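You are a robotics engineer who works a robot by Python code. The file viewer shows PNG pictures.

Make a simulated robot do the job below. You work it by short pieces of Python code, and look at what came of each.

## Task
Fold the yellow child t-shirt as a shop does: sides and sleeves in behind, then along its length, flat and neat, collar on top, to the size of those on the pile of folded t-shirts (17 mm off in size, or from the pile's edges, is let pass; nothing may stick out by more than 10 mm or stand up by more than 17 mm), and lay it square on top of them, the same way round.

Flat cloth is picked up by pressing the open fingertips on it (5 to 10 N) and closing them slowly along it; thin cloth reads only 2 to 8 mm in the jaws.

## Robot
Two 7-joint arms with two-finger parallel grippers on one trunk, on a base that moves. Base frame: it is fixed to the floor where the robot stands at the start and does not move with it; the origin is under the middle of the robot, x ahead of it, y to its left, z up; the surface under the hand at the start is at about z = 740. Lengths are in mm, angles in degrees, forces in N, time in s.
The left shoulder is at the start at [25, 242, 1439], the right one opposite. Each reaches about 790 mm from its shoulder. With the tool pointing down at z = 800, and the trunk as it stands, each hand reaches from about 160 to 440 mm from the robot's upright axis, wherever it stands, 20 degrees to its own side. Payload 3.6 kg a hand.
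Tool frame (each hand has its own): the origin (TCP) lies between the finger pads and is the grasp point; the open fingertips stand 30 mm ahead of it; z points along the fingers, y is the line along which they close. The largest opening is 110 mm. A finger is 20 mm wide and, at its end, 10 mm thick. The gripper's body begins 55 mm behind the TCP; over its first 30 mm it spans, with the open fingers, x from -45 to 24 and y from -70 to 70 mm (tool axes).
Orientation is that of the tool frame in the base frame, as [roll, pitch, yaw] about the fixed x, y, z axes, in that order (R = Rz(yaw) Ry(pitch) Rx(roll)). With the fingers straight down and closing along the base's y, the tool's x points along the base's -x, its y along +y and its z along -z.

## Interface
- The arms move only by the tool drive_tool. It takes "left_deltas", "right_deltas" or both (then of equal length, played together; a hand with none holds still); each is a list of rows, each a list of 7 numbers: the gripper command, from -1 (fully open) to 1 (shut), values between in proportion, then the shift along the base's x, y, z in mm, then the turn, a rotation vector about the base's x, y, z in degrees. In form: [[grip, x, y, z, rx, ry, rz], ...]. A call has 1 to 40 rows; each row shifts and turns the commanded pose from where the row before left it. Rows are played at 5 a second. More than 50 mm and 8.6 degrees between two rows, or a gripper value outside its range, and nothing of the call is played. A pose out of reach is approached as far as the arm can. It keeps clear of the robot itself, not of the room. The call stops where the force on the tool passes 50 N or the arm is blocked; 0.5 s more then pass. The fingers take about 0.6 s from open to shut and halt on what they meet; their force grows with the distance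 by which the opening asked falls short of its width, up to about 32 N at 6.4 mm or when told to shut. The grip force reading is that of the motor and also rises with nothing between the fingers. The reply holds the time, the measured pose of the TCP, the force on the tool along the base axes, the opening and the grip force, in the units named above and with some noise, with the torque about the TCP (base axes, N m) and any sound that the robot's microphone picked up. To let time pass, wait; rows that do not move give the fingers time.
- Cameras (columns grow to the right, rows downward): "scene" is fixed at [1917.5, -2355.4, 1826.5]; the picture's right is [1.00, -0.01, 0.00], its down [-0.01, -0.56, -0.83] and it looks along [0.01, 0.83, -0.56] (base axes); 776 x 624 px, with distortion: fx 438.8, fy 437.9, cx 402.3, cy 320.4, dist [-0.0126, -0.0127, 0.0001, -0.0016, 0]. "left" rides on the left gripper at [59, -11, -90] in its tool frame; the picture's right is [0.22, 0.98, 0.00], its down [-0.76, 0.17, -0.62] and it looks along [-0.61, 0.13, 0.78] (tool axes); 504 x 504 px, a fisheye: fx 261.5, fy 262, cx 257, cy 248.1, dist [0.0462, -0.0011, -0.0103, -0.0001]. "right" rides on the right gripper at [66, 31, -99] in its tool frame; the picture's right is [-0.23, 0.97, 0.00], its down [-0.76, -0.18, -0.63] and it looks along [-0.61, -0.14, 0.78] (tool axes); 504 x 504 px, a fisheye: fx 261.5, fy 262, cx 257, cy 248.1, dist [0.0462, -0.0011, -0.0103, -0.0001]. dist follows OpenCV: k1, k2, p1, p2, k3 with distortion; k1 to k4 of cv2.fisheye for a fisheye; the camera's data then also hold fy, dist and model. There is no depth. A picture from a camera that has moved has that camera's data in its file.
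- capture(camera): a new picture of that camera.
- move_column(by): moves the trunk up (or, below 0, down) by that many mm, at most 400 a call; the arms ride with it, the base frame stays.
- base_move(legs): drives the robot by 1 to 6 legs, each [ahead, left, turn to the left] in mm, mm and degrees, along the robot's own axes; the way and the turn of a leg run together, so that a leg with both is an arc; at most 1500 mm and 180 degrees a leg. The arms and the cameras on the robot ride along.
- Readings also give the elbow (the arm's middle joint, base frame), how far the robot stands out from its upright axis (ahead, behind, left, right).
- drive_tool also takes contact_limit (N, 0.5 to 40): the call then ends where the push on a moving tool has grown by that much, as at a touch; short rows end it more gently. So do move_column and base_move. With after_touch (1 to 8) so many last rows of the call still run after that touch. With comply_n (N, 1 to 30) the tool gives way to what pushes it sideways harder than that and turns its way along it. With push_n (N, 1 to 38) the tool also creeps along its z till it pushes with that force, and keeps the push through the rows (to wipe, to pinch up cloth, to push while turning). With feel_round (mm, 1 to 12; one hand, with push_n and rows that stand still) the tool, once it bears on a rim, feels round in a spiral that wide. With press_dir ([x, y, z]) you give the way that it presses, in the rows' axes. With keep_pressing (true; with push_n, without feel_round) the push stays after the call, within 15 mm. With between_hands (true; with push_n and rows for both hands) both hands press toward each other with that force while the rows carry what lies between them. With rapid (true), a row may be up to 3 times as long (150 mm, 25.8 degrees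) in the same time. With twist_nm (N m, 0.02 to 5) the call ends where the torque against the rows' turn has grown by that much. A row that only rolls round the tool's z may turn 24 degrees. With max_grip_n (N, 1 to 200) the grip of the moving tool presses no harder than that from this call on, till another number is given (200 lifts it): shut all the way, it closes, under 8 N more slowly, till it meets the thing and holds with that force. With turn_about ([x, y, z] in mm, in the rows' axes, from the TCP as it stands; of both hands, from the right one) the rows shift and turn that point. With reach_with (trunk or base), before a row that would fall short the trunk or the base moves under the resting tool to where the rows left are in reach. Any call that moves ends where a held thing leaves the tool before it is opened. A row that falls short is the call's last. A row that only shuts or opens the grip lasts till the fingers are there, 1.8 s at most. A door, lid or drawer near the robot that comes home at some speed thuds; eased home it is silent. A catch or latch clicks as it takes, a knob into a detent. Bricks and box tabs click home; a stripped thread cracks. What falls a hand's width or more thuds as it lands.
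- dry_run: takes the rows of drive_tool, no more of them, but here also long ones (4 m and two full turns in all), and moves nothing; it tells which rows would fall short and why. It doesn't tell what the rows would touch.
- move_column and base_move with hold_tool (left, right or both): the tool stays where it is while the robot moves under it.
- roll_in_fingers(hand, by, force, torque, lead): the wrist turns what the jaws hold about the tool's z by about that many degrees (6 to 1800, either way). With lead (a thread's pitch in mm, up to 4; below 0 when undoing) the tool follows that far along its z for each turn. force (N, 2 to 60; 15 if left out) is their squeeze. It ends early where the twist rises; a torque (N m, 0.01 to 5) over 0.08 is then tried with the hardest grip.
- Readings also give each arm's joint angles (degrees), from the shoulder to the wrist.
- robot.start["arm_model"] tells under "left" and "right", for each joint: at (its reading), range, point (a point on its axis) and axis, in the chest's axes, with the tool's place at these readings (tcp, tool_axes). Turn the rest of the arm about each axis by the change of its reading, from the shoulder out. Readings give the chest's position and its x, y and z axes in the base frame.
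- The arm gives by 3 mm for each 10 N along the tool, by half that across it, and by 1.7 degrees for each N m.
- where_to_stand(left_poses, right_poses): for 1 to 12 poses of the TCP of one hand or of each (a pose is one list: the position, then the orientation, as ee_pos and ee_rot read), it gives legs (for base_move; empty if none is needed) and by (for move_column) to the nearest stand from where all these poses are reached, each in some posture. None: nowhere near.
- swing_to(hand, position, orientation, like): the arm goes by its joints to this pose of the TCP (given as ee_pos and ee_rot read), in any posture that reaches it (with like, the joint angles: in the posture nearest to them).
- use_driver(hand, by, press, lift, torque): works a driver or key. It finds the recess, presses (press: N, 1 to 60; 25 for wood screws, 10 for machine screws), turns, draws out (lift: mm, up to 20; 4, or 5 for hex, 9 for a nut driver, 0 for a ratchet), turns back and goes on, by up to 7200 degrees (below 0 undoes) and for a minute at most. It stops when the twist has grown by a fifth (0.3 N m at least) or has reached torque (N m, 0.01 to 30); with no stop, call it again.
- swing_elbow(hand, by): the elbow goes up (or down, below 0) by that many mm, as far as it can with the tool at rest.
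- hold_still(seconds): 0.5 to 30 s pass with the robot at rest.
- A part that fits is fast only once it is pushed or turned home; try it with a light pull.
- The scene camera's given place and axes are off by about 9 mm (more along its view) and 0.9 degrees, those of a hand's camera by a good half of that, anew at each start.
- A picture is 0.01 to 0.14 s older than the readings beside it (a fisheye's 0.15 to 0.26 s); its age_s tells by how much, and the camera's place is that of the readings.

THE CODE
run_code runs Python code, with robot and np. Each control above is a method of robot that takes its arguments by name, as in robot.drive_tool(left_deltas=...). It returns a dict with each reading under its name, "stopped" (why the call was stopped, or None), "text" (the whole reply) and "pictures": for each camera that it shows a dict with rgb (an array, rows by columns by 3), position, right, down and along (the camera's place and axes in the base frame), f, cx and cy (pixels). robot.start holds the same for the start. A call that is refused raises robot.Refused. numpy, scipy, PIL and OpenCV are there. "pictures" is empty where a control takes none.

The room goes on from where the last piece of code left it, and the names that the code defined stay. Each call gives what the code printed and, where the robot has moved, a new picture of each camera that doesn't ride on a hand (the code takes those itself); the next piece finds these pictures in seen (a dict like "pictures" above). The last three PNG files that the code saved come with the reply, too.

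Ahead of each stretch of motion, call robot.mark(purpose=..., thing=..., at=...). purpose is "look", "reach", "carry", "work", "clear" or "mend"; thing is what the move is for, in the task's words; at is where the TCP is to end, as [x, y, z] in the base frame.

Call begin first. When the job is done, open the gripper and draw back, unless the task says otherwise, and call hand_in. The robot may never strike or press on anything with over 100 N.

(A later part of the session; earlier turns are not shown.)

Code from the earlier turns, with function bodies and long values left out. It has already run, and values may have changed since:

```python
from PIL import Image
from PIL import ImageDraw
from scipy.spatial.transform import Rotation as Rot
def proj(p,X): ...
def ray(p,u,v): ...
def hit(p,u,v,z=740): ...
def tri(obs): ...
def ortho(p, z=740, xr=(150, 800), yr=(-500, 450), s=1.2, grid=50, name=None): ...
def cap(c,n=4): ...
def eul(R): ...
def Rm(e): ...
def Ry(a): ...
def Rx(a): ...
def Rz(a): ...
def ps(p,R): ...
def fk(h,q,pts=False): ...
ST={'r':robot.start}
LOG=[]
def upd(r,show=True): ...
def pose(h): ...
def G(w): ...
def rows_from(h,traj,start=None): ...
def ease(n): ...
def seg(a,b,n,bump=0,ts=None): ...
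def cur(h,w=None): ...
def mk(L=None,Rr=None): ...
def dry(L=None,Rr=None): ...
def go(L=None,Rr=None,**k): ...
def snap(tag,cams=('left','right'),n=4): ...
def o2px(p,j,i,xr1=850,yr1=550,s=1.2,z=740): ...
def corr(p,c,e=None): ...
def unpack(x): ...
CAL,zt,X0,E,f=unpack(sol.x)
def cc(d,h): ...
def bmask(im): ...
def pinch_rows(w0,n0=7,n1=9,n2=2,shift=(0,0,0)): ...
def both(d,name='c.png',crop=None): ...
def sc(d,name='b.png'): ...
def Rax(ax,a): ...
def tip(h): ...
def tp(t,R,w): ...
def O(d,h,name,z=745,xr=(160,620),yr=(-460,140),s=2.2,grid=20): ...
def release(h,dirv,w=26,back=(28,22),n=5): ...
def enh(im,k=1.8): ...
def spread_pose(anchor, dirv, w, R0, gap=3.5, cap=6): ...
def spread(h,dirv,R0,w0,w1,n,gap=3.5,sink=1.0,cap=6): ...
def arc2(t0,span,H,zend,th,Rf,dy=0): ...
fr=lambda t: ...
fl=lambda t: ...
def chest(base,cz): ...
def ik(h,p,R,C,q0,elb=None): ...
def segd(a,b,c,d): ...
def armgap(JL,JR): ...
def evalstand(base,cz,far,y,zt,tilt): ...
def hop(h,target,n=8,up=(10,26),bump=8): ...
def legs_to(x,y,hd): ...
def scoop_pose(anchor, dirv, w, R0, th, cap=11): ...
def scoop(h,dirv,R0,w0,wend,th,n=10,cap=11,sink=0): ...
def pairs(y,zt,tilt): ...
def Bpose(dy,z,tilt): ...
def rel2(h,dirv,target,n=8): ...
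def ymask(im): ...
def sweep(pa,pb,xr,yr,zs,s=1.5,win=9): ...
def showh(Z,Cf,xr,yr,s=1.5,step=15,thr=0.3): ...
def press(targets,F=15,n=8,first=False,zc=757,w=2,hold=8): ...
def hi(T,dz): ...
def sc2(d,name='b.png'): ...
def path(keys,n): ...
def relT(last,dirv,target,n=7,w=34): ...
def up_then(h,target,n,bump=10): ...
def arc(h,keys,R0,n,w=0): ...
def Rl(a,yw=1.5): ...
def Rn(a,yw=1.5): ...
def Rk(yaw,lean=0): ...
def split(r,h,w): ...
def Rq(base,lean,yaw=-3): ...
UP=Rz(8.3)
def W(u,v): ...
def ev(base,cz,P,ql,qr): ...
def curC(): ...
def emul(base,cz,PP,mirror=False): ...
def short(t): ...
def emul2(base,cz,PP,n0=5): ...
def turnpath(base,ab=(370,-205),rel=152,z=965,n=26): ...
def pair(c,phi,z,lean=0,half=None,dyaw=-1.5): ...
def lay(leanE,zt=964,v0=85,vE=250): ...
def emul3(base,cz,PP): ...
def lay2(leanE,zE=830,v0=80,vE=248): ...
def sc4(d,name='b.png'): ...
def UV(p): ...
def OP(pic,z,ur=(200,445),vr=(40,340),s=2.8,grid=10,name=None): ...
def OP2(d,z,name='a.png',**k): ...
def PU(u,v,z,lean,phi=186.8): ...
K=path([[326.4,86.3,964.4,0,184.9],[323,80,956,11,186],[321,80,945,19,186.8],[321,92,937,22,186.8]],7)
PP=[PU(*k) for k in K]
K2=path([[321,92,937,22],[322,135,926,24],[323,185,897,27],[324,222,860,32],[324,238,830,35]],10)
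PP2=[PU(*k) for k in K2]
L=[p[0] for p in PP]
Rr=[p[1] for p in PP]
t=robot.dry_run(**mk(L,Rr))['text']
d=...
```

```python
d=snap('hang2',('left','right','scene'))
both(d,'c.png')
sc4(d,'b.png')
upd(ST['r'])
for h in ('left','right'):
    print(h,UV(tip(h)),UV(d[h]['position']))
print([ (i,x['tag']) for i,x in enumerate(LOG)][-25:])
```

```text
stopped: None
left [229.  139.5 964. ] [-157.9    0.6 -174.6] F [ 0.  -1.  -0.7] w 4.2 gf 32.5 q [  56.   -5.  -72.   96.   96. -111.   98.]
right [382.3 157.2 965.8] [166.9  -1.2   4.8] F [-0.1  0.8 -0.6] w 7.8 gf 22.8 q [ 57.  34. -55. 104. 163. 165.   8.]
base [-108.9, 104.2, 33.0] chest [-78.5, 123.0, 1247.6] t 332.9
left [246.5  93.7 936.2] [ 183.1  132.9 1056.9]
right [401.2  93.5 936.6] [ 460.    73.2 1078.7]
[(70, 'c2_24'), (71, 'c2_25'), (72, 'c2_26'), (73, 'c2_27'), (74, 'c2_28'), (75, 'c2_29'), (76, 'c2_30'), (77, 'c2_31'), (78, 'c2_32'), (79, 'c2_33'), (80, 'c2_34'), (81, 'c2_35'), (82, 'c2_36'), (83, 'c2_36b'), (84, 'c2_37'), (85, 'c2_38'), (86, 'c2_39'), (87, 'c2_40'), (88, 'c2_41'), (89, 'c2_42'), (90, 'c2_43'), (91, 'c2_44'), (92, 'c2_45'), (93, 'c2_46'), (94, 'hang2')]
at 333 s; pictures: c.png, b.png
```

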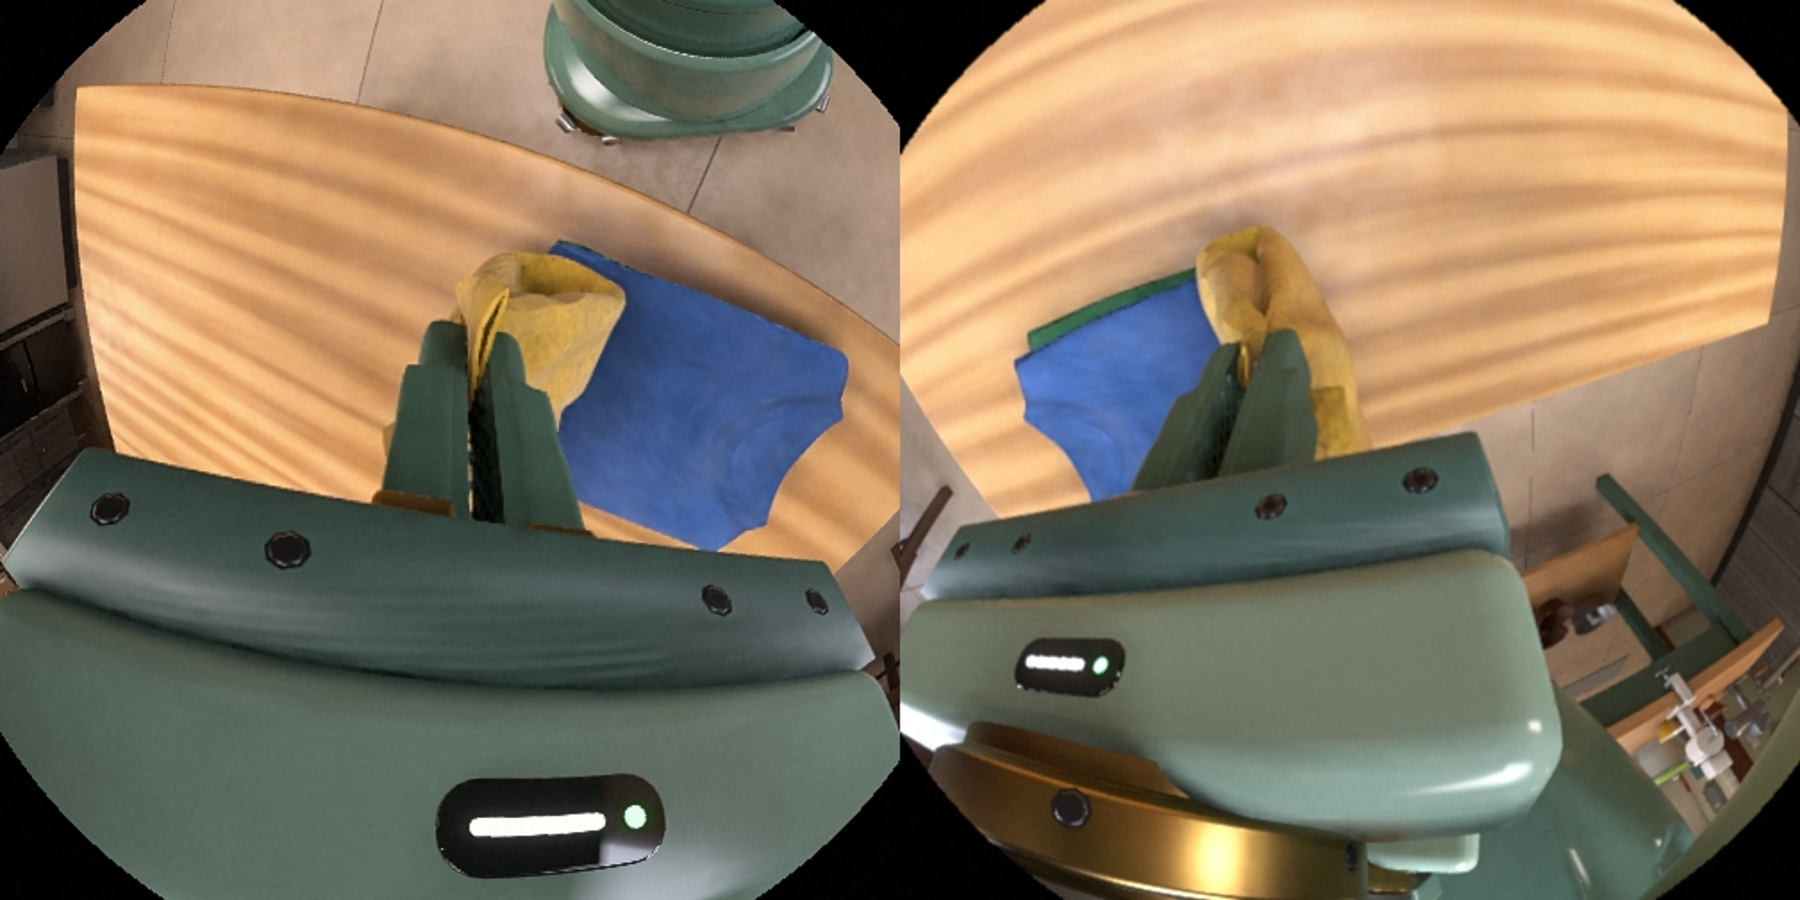

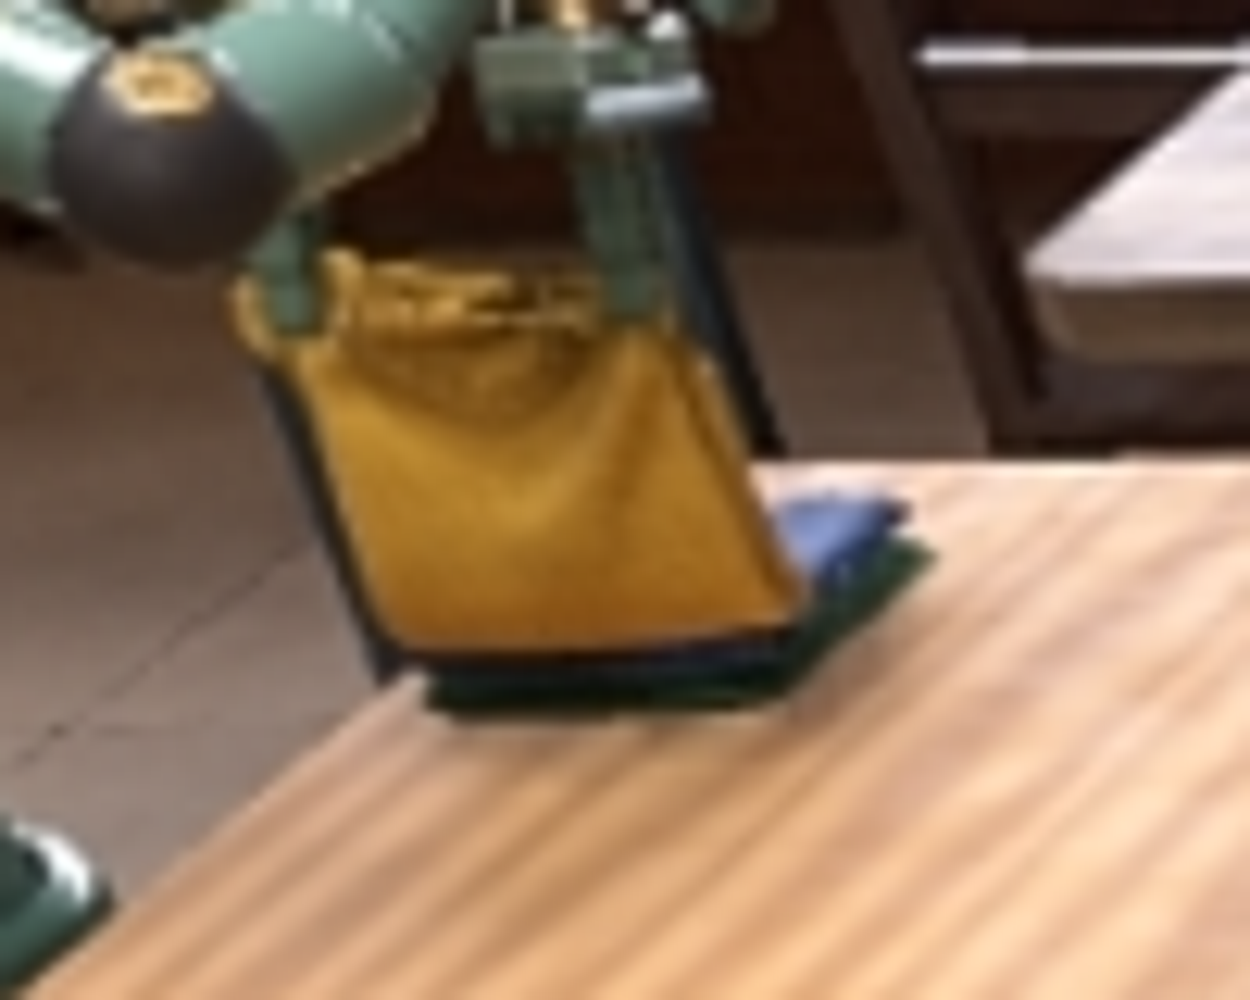

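```python
rows=[]
for i in range(89,95):
    x=LOG[i];r=x['r']
    t=[UV(np.array(r[h+'_ee_pos'])+30*Rm(r[h+'_ee_rot'])[:,2]) for h in ('left','right')]
    print(i,x['tag'],[k for k in x if k not in('r','tag')],t,r['left_ee_rot'],r['right_ee_rot'])
ims=[]
for i in (91,92,93):
    x=LOG[i]
    ims.append(np.hstack([np.array(Image.fromarray(x[h]['rgb'][90:290,170:400]).resize((690,600),Image.BICUBIC)) for h in ('left','right')]))
Image.fromarray(np.vstack(ims)).save('a.png')
```

```text
89 c2_42 ['left', 'right'] [array([ 392.3, -164.4,  749.7]), array([ 245.3, -138.9,  750. ])] [165.8, 0.3, -3.2] [-165.7, 0.3, 177.1]
90 c2_43 ['left', 'right', 'scene'] [array([ 389.4, -181.1,  819.6]), array([ 242.2, -156.5,  820.1])] [172.2, 0.1, -3.3] [-172.0, -0.2, 177.1]
91 c2_44 ['left', 'right', 'scene'] [array([ 123. , -210.2,  964.6]), array([ 207.6, -334.6,  964.6])] [179.9, -0.3, 131.3] [179.7, 0.1, -48.8]
92 c2_45 ['left', 'right', 'scene'] [array([251.5,  90.8, 964.5]), array([401.3,  81.8, 964.3])] [-180.0, -0.3, -176.0] [179.7, 0.1, 3.5]
93 c2_46 ['left', 'right', 'scene'] [array([246.5,  93.7, 936.2]), array([401.2,  93.5, 936.6])] [-157.9, 0.6, -174.6] [166.9, -1.2, 4.8]
94 hang2 ['left', 'right', 'scene'] [array([246.5,  93.7, 936.2]), array([401.2,  93.5, 936.6])] [-157.9, 0.6, -174.6] [166.9, -1.2, 4.8]
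at 333 s; pictures: a.png
```

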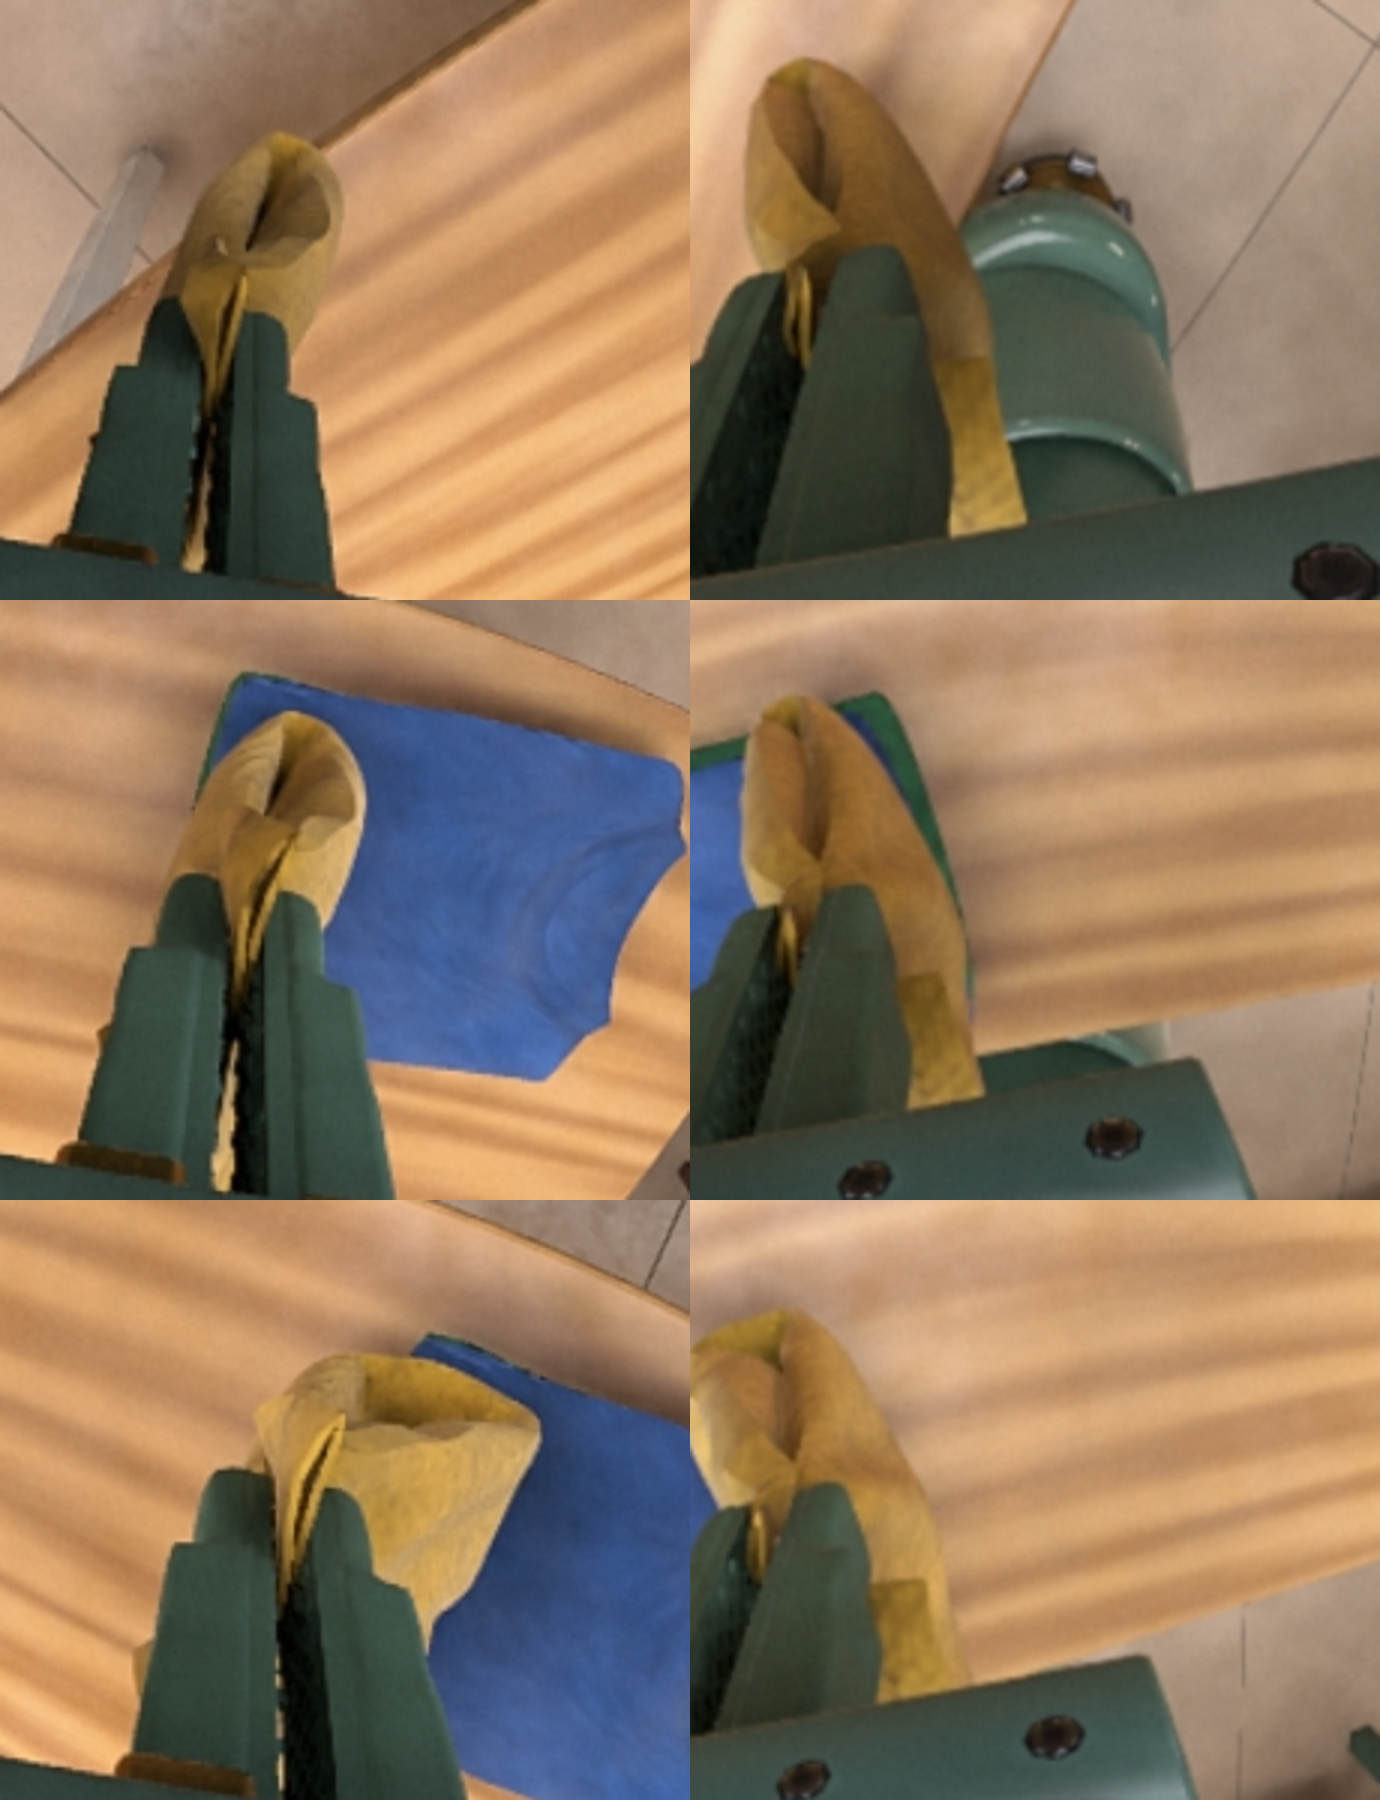

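```python
d=snap('hang3',('left','right','scene'),n=8)
A=Image.fromarray(d['left']['rgb'][120:270,220:370]).resize((900,900),Image.LANCZOS)
B=Image.fromarray(d['right']['rgb'][110:260,130:280]).resize((900,900),Image.LANCZOS)
im=np.hstack([np.array(A),np.array(B)]).astype(float)
im=np.clip((im-40)*1.35,0,255).astype(np.uint8)
Image.fromarray(im).save('a.png')
x=LOG[92]
Image.fromarray(np.hstack([np.array(Image.fromarray(y['scene']['rgb'][185:265,85:185]).resize((900,720),Image.BICUBIC)) for y in (x,d)])).save('b.png')
OP2(d,775,'c.png',ur=(200,450),vr=(20,320),s=3.4)
```

```text
at 333 s; pictures: a.png, b.png
```

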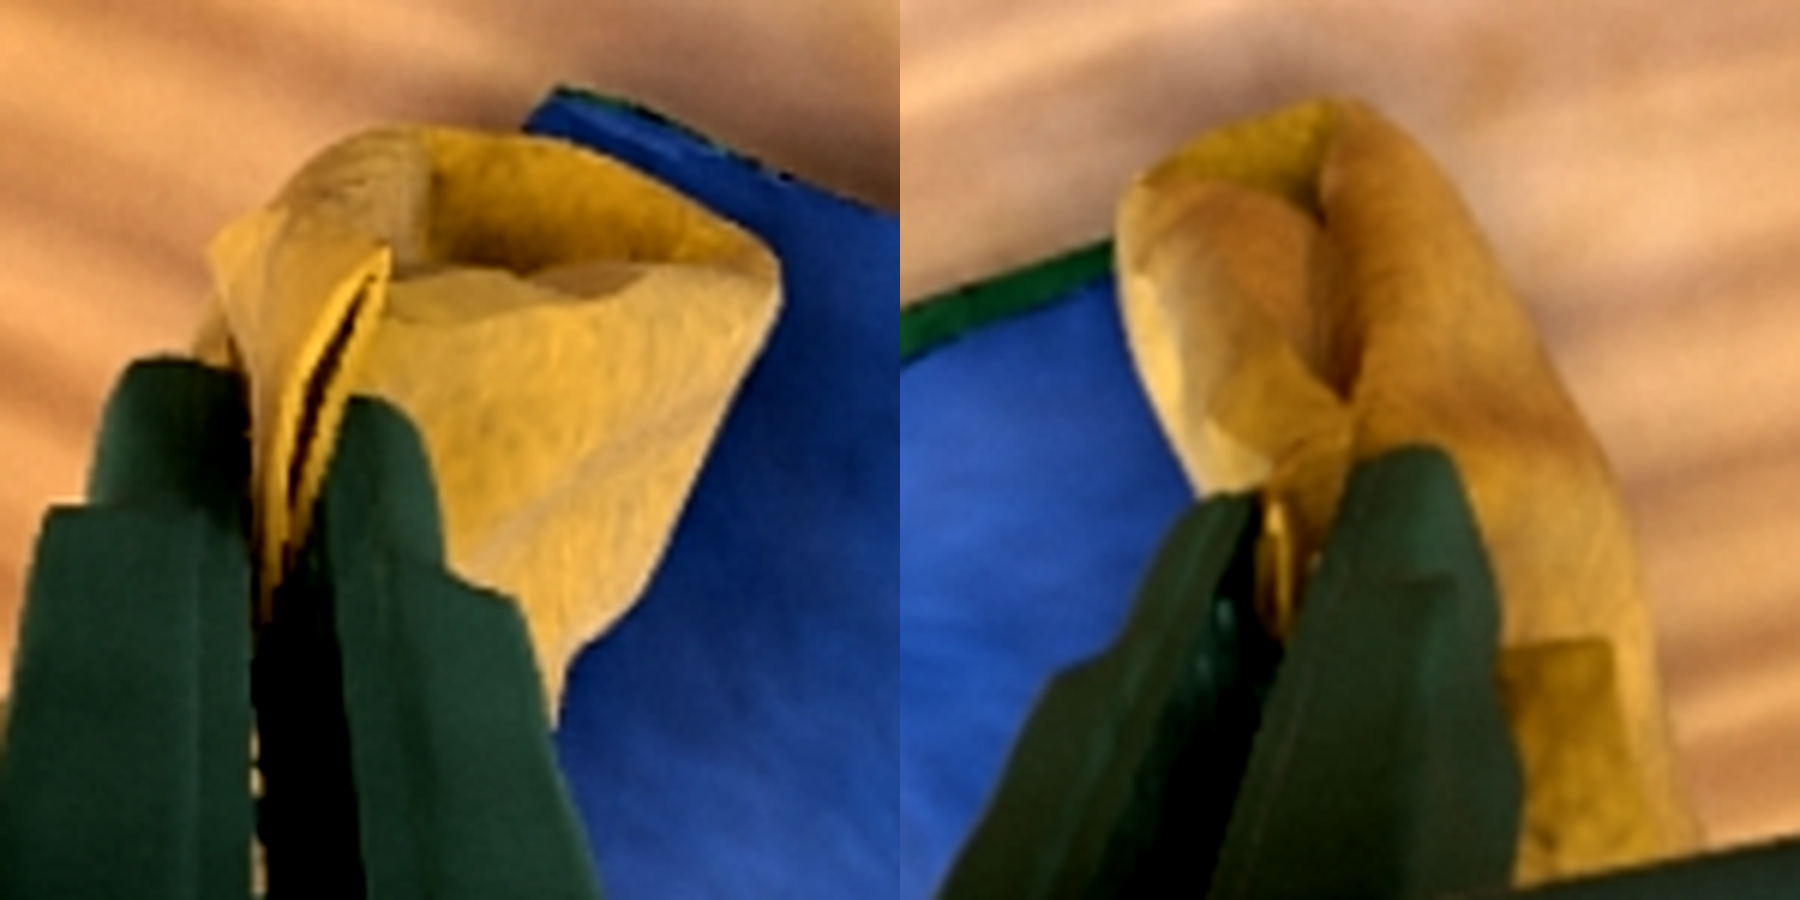

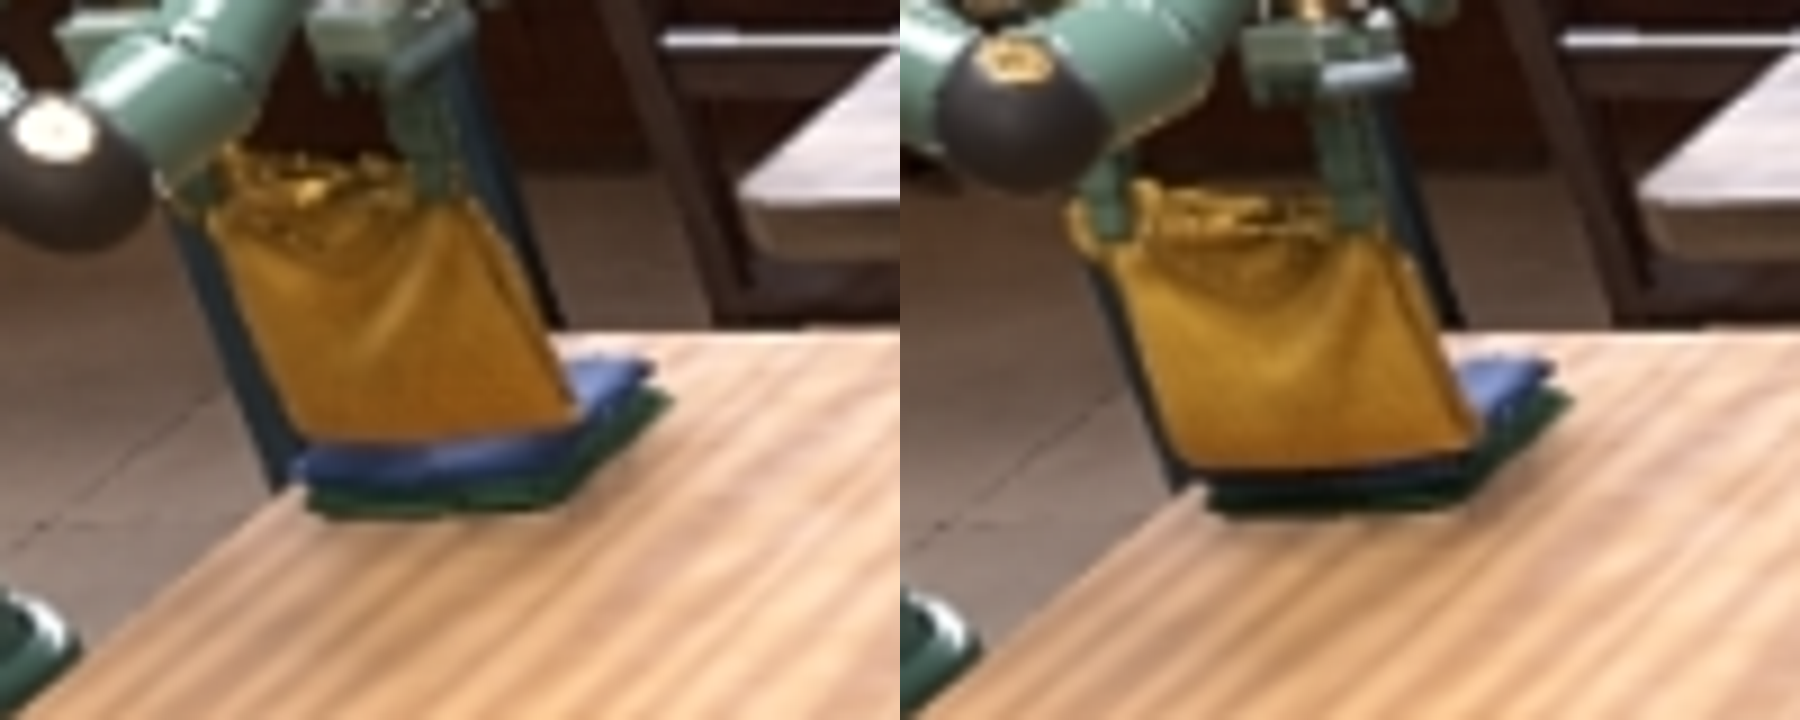

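```python
def hz(d,h,px,z): 
    return UV(hit(cc(d,h),px[0],px[1],z))
x=LOG[92]
# crop (170:400, 90:290) scale 3
def p3(a,b): return (170+a/3-0.33,90+b/3-0.33)
for z in (785,797,810):
    print('free z',z,'near',hz(x,'left',p3(290,715-600),z),'far',hz(x,'right',p3(800-690,700-600),z))
def pl(a,b): return (220+a/6-0.42,120+b/6-0.42)
def pr(a,b): return (130+(a-900)/6-0.42,110+b/6-0.42)
for z in (776,785,800):
    print('now z',z,'L front',hz(d,'left',pl(420,128),z),'L mid',hz(d,'left',pl(590,150),z),'L back',hz(d,'left',pl(780,270),z),'| R front',hz(d,'right',pr(1330,100),z),'R mid',hz(d,'right',pr(1230,125),z),'R back',hz(d,'right',pr(1130,185),z))
print('blue corner now',hz(d,'left',pl(560,92),770),' free', hz(x,'left',p3(243,678-600),770),hz(x,'right',p3(848-690,712-600),770))
OP2(x,797,'a.png',ur=(200,450),vr=(20,320),s=3.4)
OP2(d,775,'b.png',ur=(200,450),vr=(20,320),s=3.4)
```

```text
free z 785 near [246.3 106.8 785. ] far [422.1 105.1 785. ]
free z 797 near [243.9 106.  797. ] far [423.7 102.4 797. ]
free z 810 near [241.4 105.  810. ] far [425.4  99.4 810. ]
now z 776 L front [248.9  66.  776. ] L mid [243.8  96.4 776. ] L back [253.4 134.2 776. ] | R front [421.9  79.1 776. ] R mid [424.7  98.  776. ] R back [421.8 119.7 776. ]
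now z 785 L front [246.9  67.9 785. ] L mid [241.9  97.4 785. ] L back [251.3 134.  785. ] | R front [423.1  78.9 785. ] R mid [425.8  97.3 785. ] R back [422.9 118.4 785. ]
now z 800 L front [243.5  71.2 800. ] L mid [238.9  99.  800. ] L back [247.7 133.6 800. ] | R front [425.   78.7 800. ] R mid [427.6  96.2 800. ] R back [424.8 116.1 800. ]
blue corner now [236.5  87.8 770. ]  free [237.1  87.3 770. ] [408.3  91.6 770. ]
at 333 s; pictures: none, as the robot has not moved
```

```python
for i in range(82,91):
    x=LOG[i];r=x['r']
    t=[(np.array(r[h+'_ee_pos'])+30*Rm(r[h+'_ee_rot'])[:,2]).round(1) for h in ('left','right')]
    print(i,x['tag'],t,r['left_ee_rot'],r['right_ee_rot'],r['left_width'],r['right_width'])
print(E)
```

```text
82 c2_36 [array([ 402.4, -165.3,  849.1]), array([ 255.1, -164.7,  850.4])] [-180.0, 0.2, -2.8] [-179.9, -0.2, 176.8] 10.1 10.4
83 c2_36b [array([ 402.4, -165.3,  849.1]), array([ 255.1, -164.7,  850.4])] [-180.0, 0.2, -2.8] [-179.9, -0.2, 176.8] 10.1 10.4
84 c2_37 [array([ 406.8, -266.8,  749.1]), array([ 255.8, -265.1,  749.7])] [179.9, -0.1, -2.0] [179.9, 0.7, 178.2] 0.0 0.0
85 c2_38 [array([460.5, -88.3, 829.1]), array([ 315.2, -131.9,  829.7])] [179.8, -0.2, 14.6] [-179.9, 0.2, -165.1] 14.3 14.0
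86 c2_39 [array([411.6, -79.9, 786.5]), array([263.3, -77.9, 785.7])] [172.7, 0.1, -2.8] [-172.7, 0.2, 176.7] 44.2 44.0
87 c2_40 [array([412.9, -85. , 746.4]), array([262.4, -81.6, 747.7])] [173.1, -0.4, -3.2] [-173.4, 0.1, 177.2] 48.2 50.1
88 c2_41 [array([ 411.9, -105.1,  748.9]), array([ 262.6, -101.8,  750.5])] [166.1, 0.3, -3.1] [-165.8, 0.1, 177.0] 9.5 11.2
89 c2_42 [array([ 411.9, -106. ,  749.7]), array([ 262.8, -102. ,  750. ])] [165.8, 0.3, -3.2] [-165.7, 0.3, 177.1] 5.3 8.7
90 c2_43 [array([ 411.4, -123. ,  819.6]), array([ 262.3, -119.9,  820.1])] [172.2, 0.1, -3.3] [-172.0, -0.2, 177.1] 4.5 8.4
{('high1', 'left'): array([-1. , -0.5,  0.4, -0. ,  0.2,  0. ]), ('high1', 'right'): array([-2.4, -2.4, -0.9, -0.1,  0.3, -0.2]), ('high2', 'left'): array([ 2.1,  3.4, -1.2,  0.3,  0.1,  0.2]), ('high2', 'right'): array([-0.6,  1.4, -0.5,  0.1, -0. ,  0. ]), ('low1', 'left'): array([ 0.7, -0.9,  0.4,  0.1, -0.1, -0.2]), ('low1', 'right'): array([ 2. , -1.3, -0.3, -0. , -0.1, -0. ]), ('start', 'left'): array([-0.2,  0.9, -0.1,  0.3, -0.1,  0.1]), ('start', 'right'): array([-0.6, -0.8,  2. , -0.2,  0. ,  0.1])}
at 333 s; pictures: none, as the robot has not moved
```

```python
def mark_pts(I,pts,xr,yr,s):
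    D=ImageDraw.Draw(I)
    for x,y in pts:
        i=(xr[1]-x)*s;j=(yr[1]-y)*s
        D.ellipse([j-5,i-5,j+5,i+5],outline=(255,0,0),width=2)
    return np.array(I)
xr=(220,460);yr=(-310,-30);s=3.1
pts=[(411.9,-106),(262.8,-102)]
R_=[]
for i in (85,86):
    R_.append(np.hstack([mark_pts(O(LOG[i],h,None,z=750,xr=xr,yr=yr,s=s,grid=10),pts,xr,yr,s) for h in('left','right')]))
Image.fromarray(np.vstack(R_)).save('a1.png')
OP2(d,775,'b1.png',ur=(200,450),vr=(20,320),s=3.0)
```

```text
at 333 s; pictures: a1.png, b1.png
```

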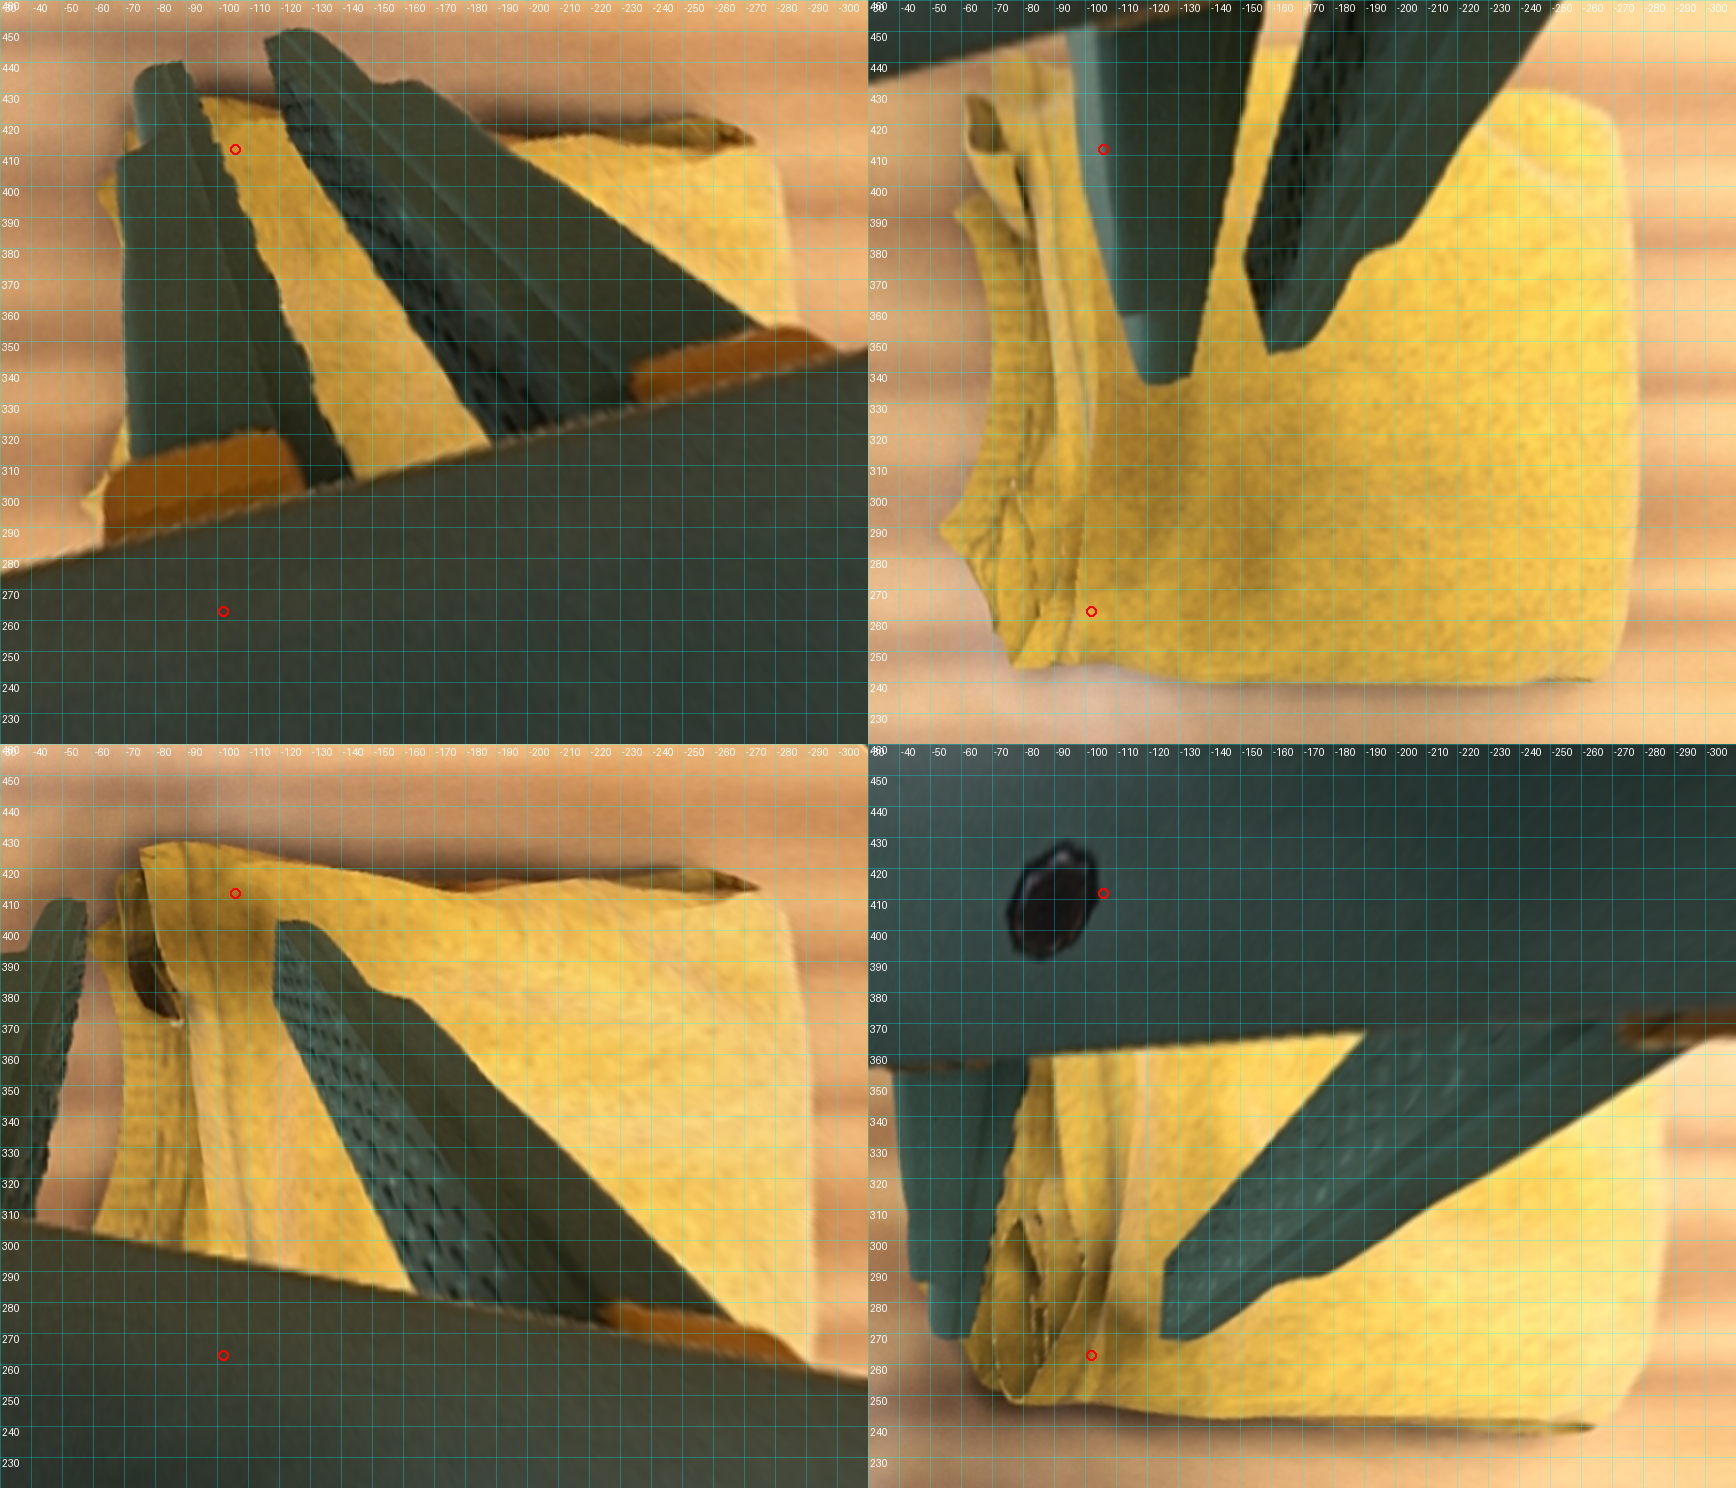

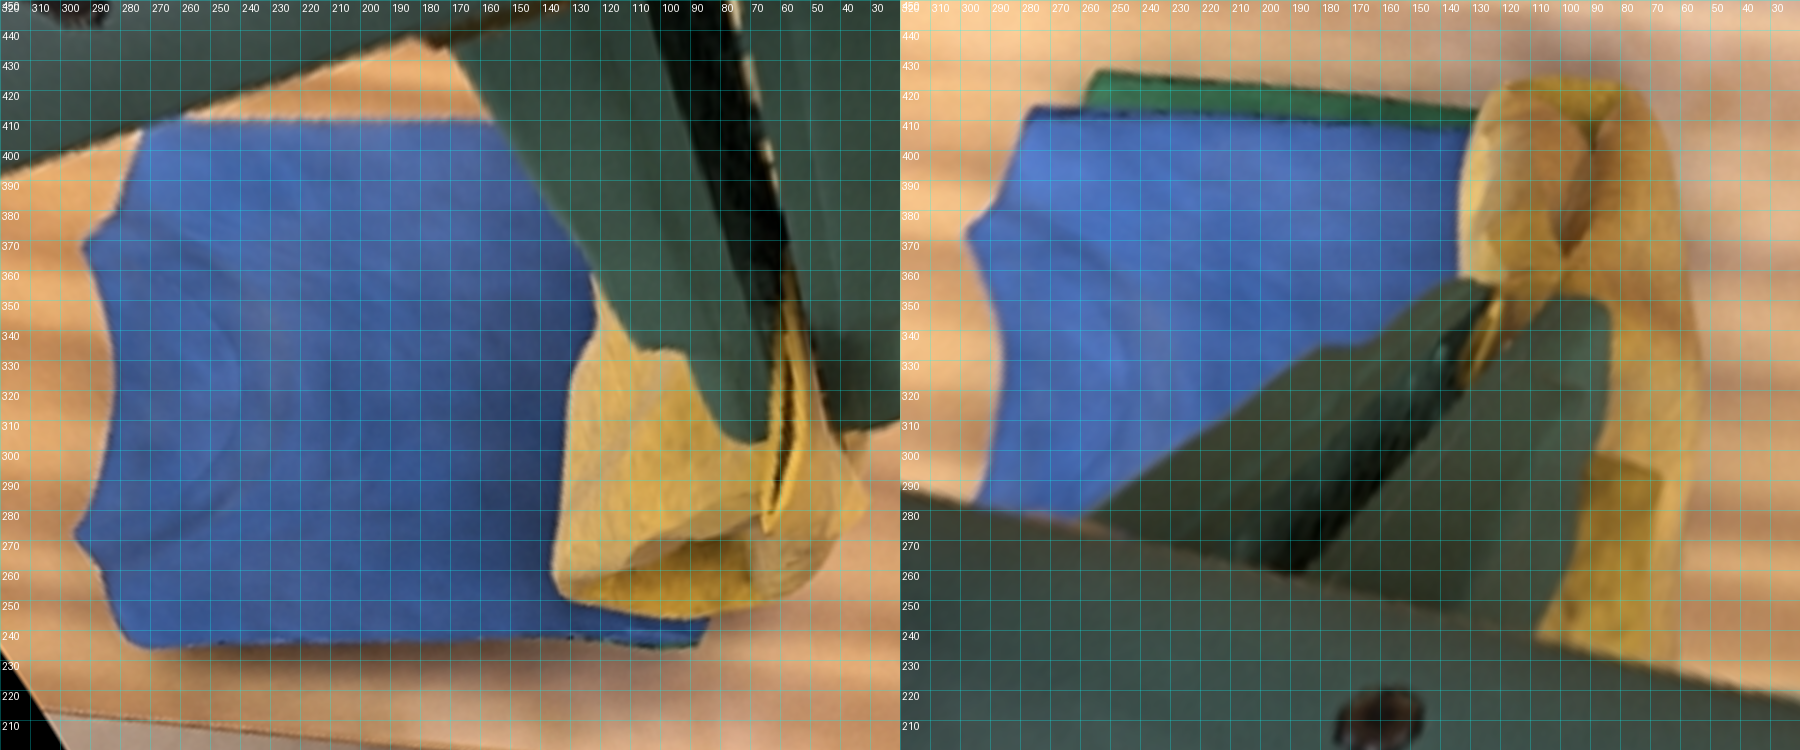

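```python
def frompose(PPend,n,bump):
    return seg(cur('left',0),PPend[0],n,bump=bump),seg(cur('right',0),PPend[1],n,bump=bump)
for lean in (6,10,14):
    P=PU(314.5,70,952,lean)
    L,Rr=frompose(P,6,10)
    print(lean,short(robot.dry_run(**mk(L,Rr))['text']))
K=[(314.5,70,952,10),(315,74,942,12),(317,100,934,17),(319,135,924,23),(321,185,897,27),(323,222,860,32),(323.5,238,830,35)]
PP3=[PU(*k) for k in path(K,14)]
print(path(K,14).round(0))
P=PU(*K[0]);L,Rr=frompose(P,6,10)
print(short(robot.dry_run(**mk(L+[p[0] for p in PP3],Rr+[p[1] for p in PP3]))['text']))
```

```text
6 r[1,2] (1 is at the shoulder) 8.0
10 r[1,2,3] (1 is at the shoulder) 8.0
14 r[1,2,3] (1 is at the shoulder) 8.0
[[315.  73. 943.  12.]
 [316.  83. 938.  14.]
 [317.  98. 935.  17.]
 [318. 114. 930.  20.]
 [319. 131. 925.  23.]
 [320. 149. 918.  24.]
 [320. 166. 909.  25.]
 [321. 183. 899.  27.]
 [322. 197. 887.  28.]
 [322. 210. 874.  30.]
 [323. 221. 862.  32.]
 [323. 229. 850.  33.]
 [323. 234. 839.  34.]
 [324. 238. 830.  35.]]
r[1,2,3,19,20] (1 is at the shoulder) 8.0
at 333 s; pictures: scene
```

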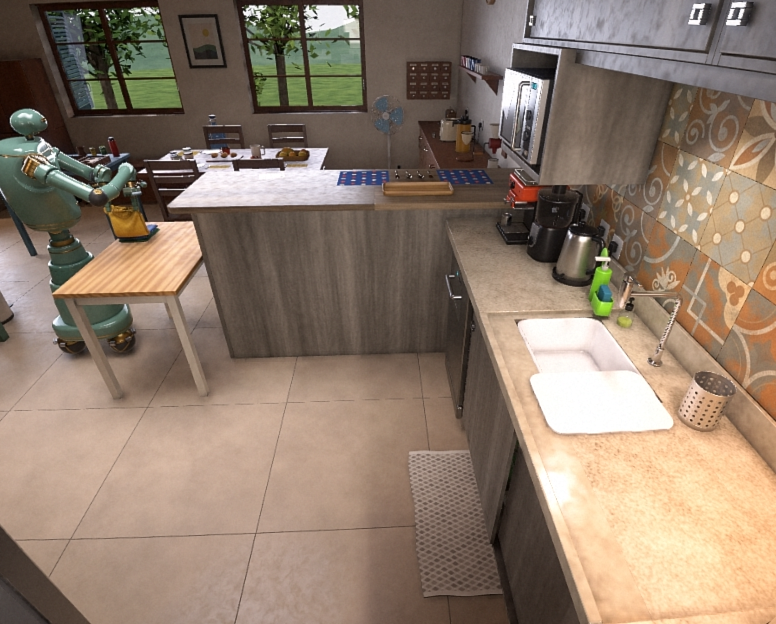

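```python
P=PU(314.5,70,952,6);L,Rr=frompose(P,6,10)
print(robot.dry_run(**mk(L,Rr))['text'][:1500])
print('----')
print(robot.dry_run(right_deltas=[[1,0,0,0,0,0,0]])['text'][:900])
print('----')
print(ST['r']['text'][:1500])
for j in robot.start['arm_model']['right']['joints'] if 'joints' in robot.start['arm_model']['right'] else []: print(j['range'])
```

```text
right hand would fall short: row 1, 2 (row 1: joint 5, 6 at its end (1 is at the shoulder); short by 8.0 mm and 1.0 degrees; another posture of the arm reaches the last pose; with reach_with the robot looks for a place from which the rows are in reach)
----
every row is in reach
----
time: 332.9
left_ee_pos: [229.0, 139.5, 964.0]
left_ee_rot: [-157.9, 0.6, -174.6]
left_contact_force: [0.0, -1.0, -0.7]
left_ft_torque: [0.15, -0.04, 0.02]
left_width: 4.2
left_grip_force: 32.5
left_joint angles: [56.0, -5.3, -72.3, 96.0, 96.5, -111.2, 97.7]
left_elbow: [40.0, 420.9, 1056.0]
right_ee_pos: [382.3, 157.2, 965.8]
right_ee_rot: [166.9, -1.2, 4.8]
right_contact_force: [-0.1, 0.8, -0.6]
right_ft_torque: [-0.07, 0.05, -0.03]
right_width: 7.8
right_grip_force: 22.8
right_joint angles: [56.7, 34.5, -55.4, 103.6, 162.9, 164.7, 7.5]
right_elbow: [340.1, -81.0, 1088.9]
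left joints allow a turn about the tool's z of: [270.0, -70.0]
right joints allow a turn about the tool's z of: [0.0, 0.0]
trunk travel left (down, up): [-362.0, 402.0]
robot x, y, heading: [-108.9, 104.2, 33.0]
stands out: [530.0, 300.0, 300.0, 480.0]
chest position: [-78.5, 123.0, 1247.6]
chest axes: [[0.8347, 0.5417, -0.0988], [-0.5444, 0.8388, 0.0002], [0.083, 0.0536, 0.9951]]
stops so far: 1, the hardest at 52 N
at 333 s; pictures: scene
```

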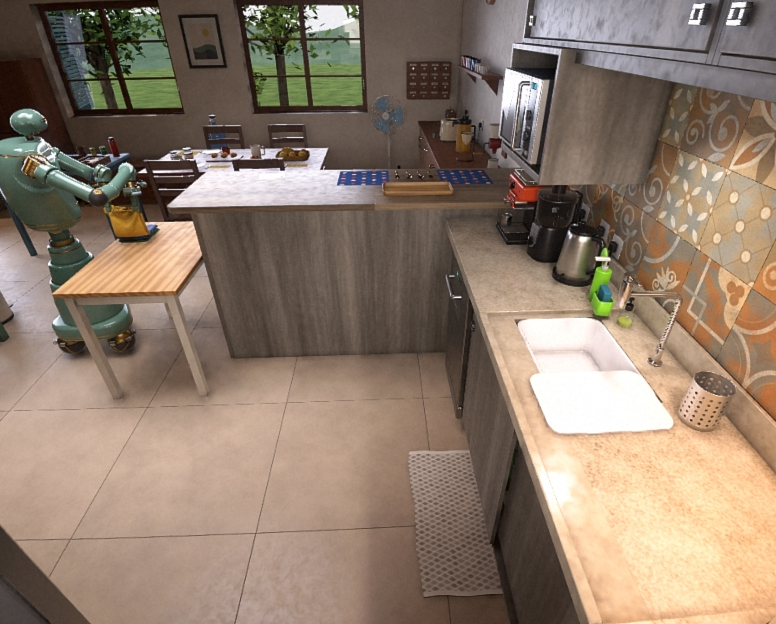

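```python
def lift_traj(P,n=6,bump=8,pw=0.45):
    out=[]
    for h,Pe in zip(('left','right'),P):
        p0,R0=pose(h);t0=p0+30*R0[:,2];t1=Pe[0]+30*Pe[1][:,2]
        rv=Rot.from_matrix(Pe[1]@R0.T).as_rotvec();T=[]
        for t in ease(n):
            tz=min(1,t*1.6);tz=3*tz**2-2*tz**3 if tz<1 else 1
            txy=max(0,(t-0.15)/0.85)
            q=np.r_[t0[:2]+(t1-t0)[:2]*txy,t0[2]+(t1[2]-t0[2])*tz]
            T.append(tp(q,Rot.from_rotvec(rv*t**pw).as_matrix()@R0,0))
        out.append(T)
    return out
for lean in (0,4,7):
    L,Rr=lift_traj(PU(314.5,64,954,lean))
    print(lean,short(robot.dry_run(**mk(L,Rr))['text']),np.round(np.array(mk(L,Rr)['left_deltas'])[0],1))
L,Rr=lift_traj(PU(314.5,64,954,4))
for K in ([(314.5,64,954,4),(315,70,942,6),(317,100,934,13),(319,135,924,20),(321,185,897,26),(323,222,860,30),(323.5,238,835,32)],
          [(314.5,64,954,4),(315,70,942,6),(317,100,934,13),(319,135,924,20),(321,185,897,26),(323,215,868,30)]):
    PP3=[PU(*k) for k in path(K,14)]
    print(robot.dry_run(**mk(L+[p[0] for p in PP3],Rr+[p[1] for p in PP3]))['text'][:500])
```

```text
0 OK [ 1.   0.5 -4.2  3.1  8.5  1.   0. ]
4 r[3] (1 is at the shoulder) 8.0 [ 1.   0.4 -3.4  2.9  6.9  0.8  0. ]
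7 r[3] (1 is at the shoulder) 13.0 [ 1.   0.3 -2.9  2.7  5.8  0.7  0. ]
right hand would fall short: row 3, 11 (row 3: joint 5, 6 at its end (1 is at the shoulder); short by 8.0 mm and 1.0 degrees; the last pose is in reach with the trunk moved by -100.0 mm; with reach_with the robot looks for a place from which the rows are in reach)
right hand would fall short: row 3, 12 (row 3: joint 5, 6 at its end (1 is at the shoulder); short by 8.0 mm and 1.0 degrees; another posture of the arm reaches the last pose; with reach_with the robot looks for a place from which the rows are in reach)
at 333 s; pictures: scene
```

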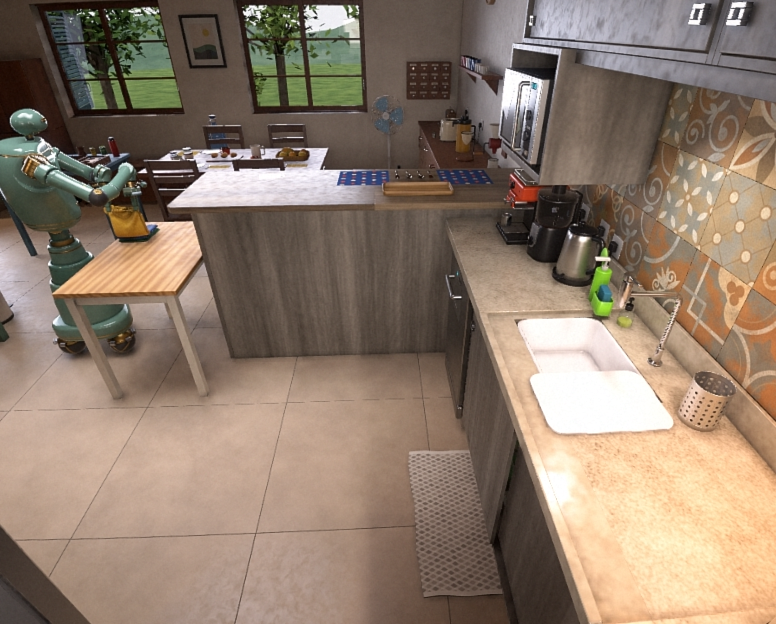

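```python
P=PU(314.5,62,954,0)
L,_=lift_traj(P,n=6,pw=0.6);_,Rr=lift_traj(P,n=6,pw=0.45)
print(short(robot.dry_run(**mk(L,Rr))['text']))
robot.mark(purpose='carry',thing='folded yellow t-shirt',at=[float(v) for v in P[0][0]])
go(L+[L[-1]]*2,Rr+[Rr[-1]]*2)
d=snap('c3_1',('left','right','scene'))
print([UV(tip(h)) for h in('left','right')])
OP2(d,786,'a.png',ur=(200,450),vr=(10,310),s=3.0);sc4(d,'b.png')
```

```text
OK
stopped: None
left [228.2  97.8 984.5] [ 179.9    0.1 -174.7] F [-0.1 -0.6 -0.3] w 4.2 gf 32.2 q [  72.  -22.  -86.   82.  110. -124.  118.]
right [375.9 115.2 985.2] [179.5   0.1   5.4] F [ 0.5  1.  -0.9] w 7.8 gf 22.5 q [ 41.  40. -33. 117. 165. 163.   2.]
base [-108.9, 104.2, 33.0] chest [-78.5, 123.1, 1247.5] t 334.6
[array([240. ,  63.9, 954.5]), array([388.5,  59.5, 955.2])]
at 335 s; pictures: scene, a.png, b.png
```

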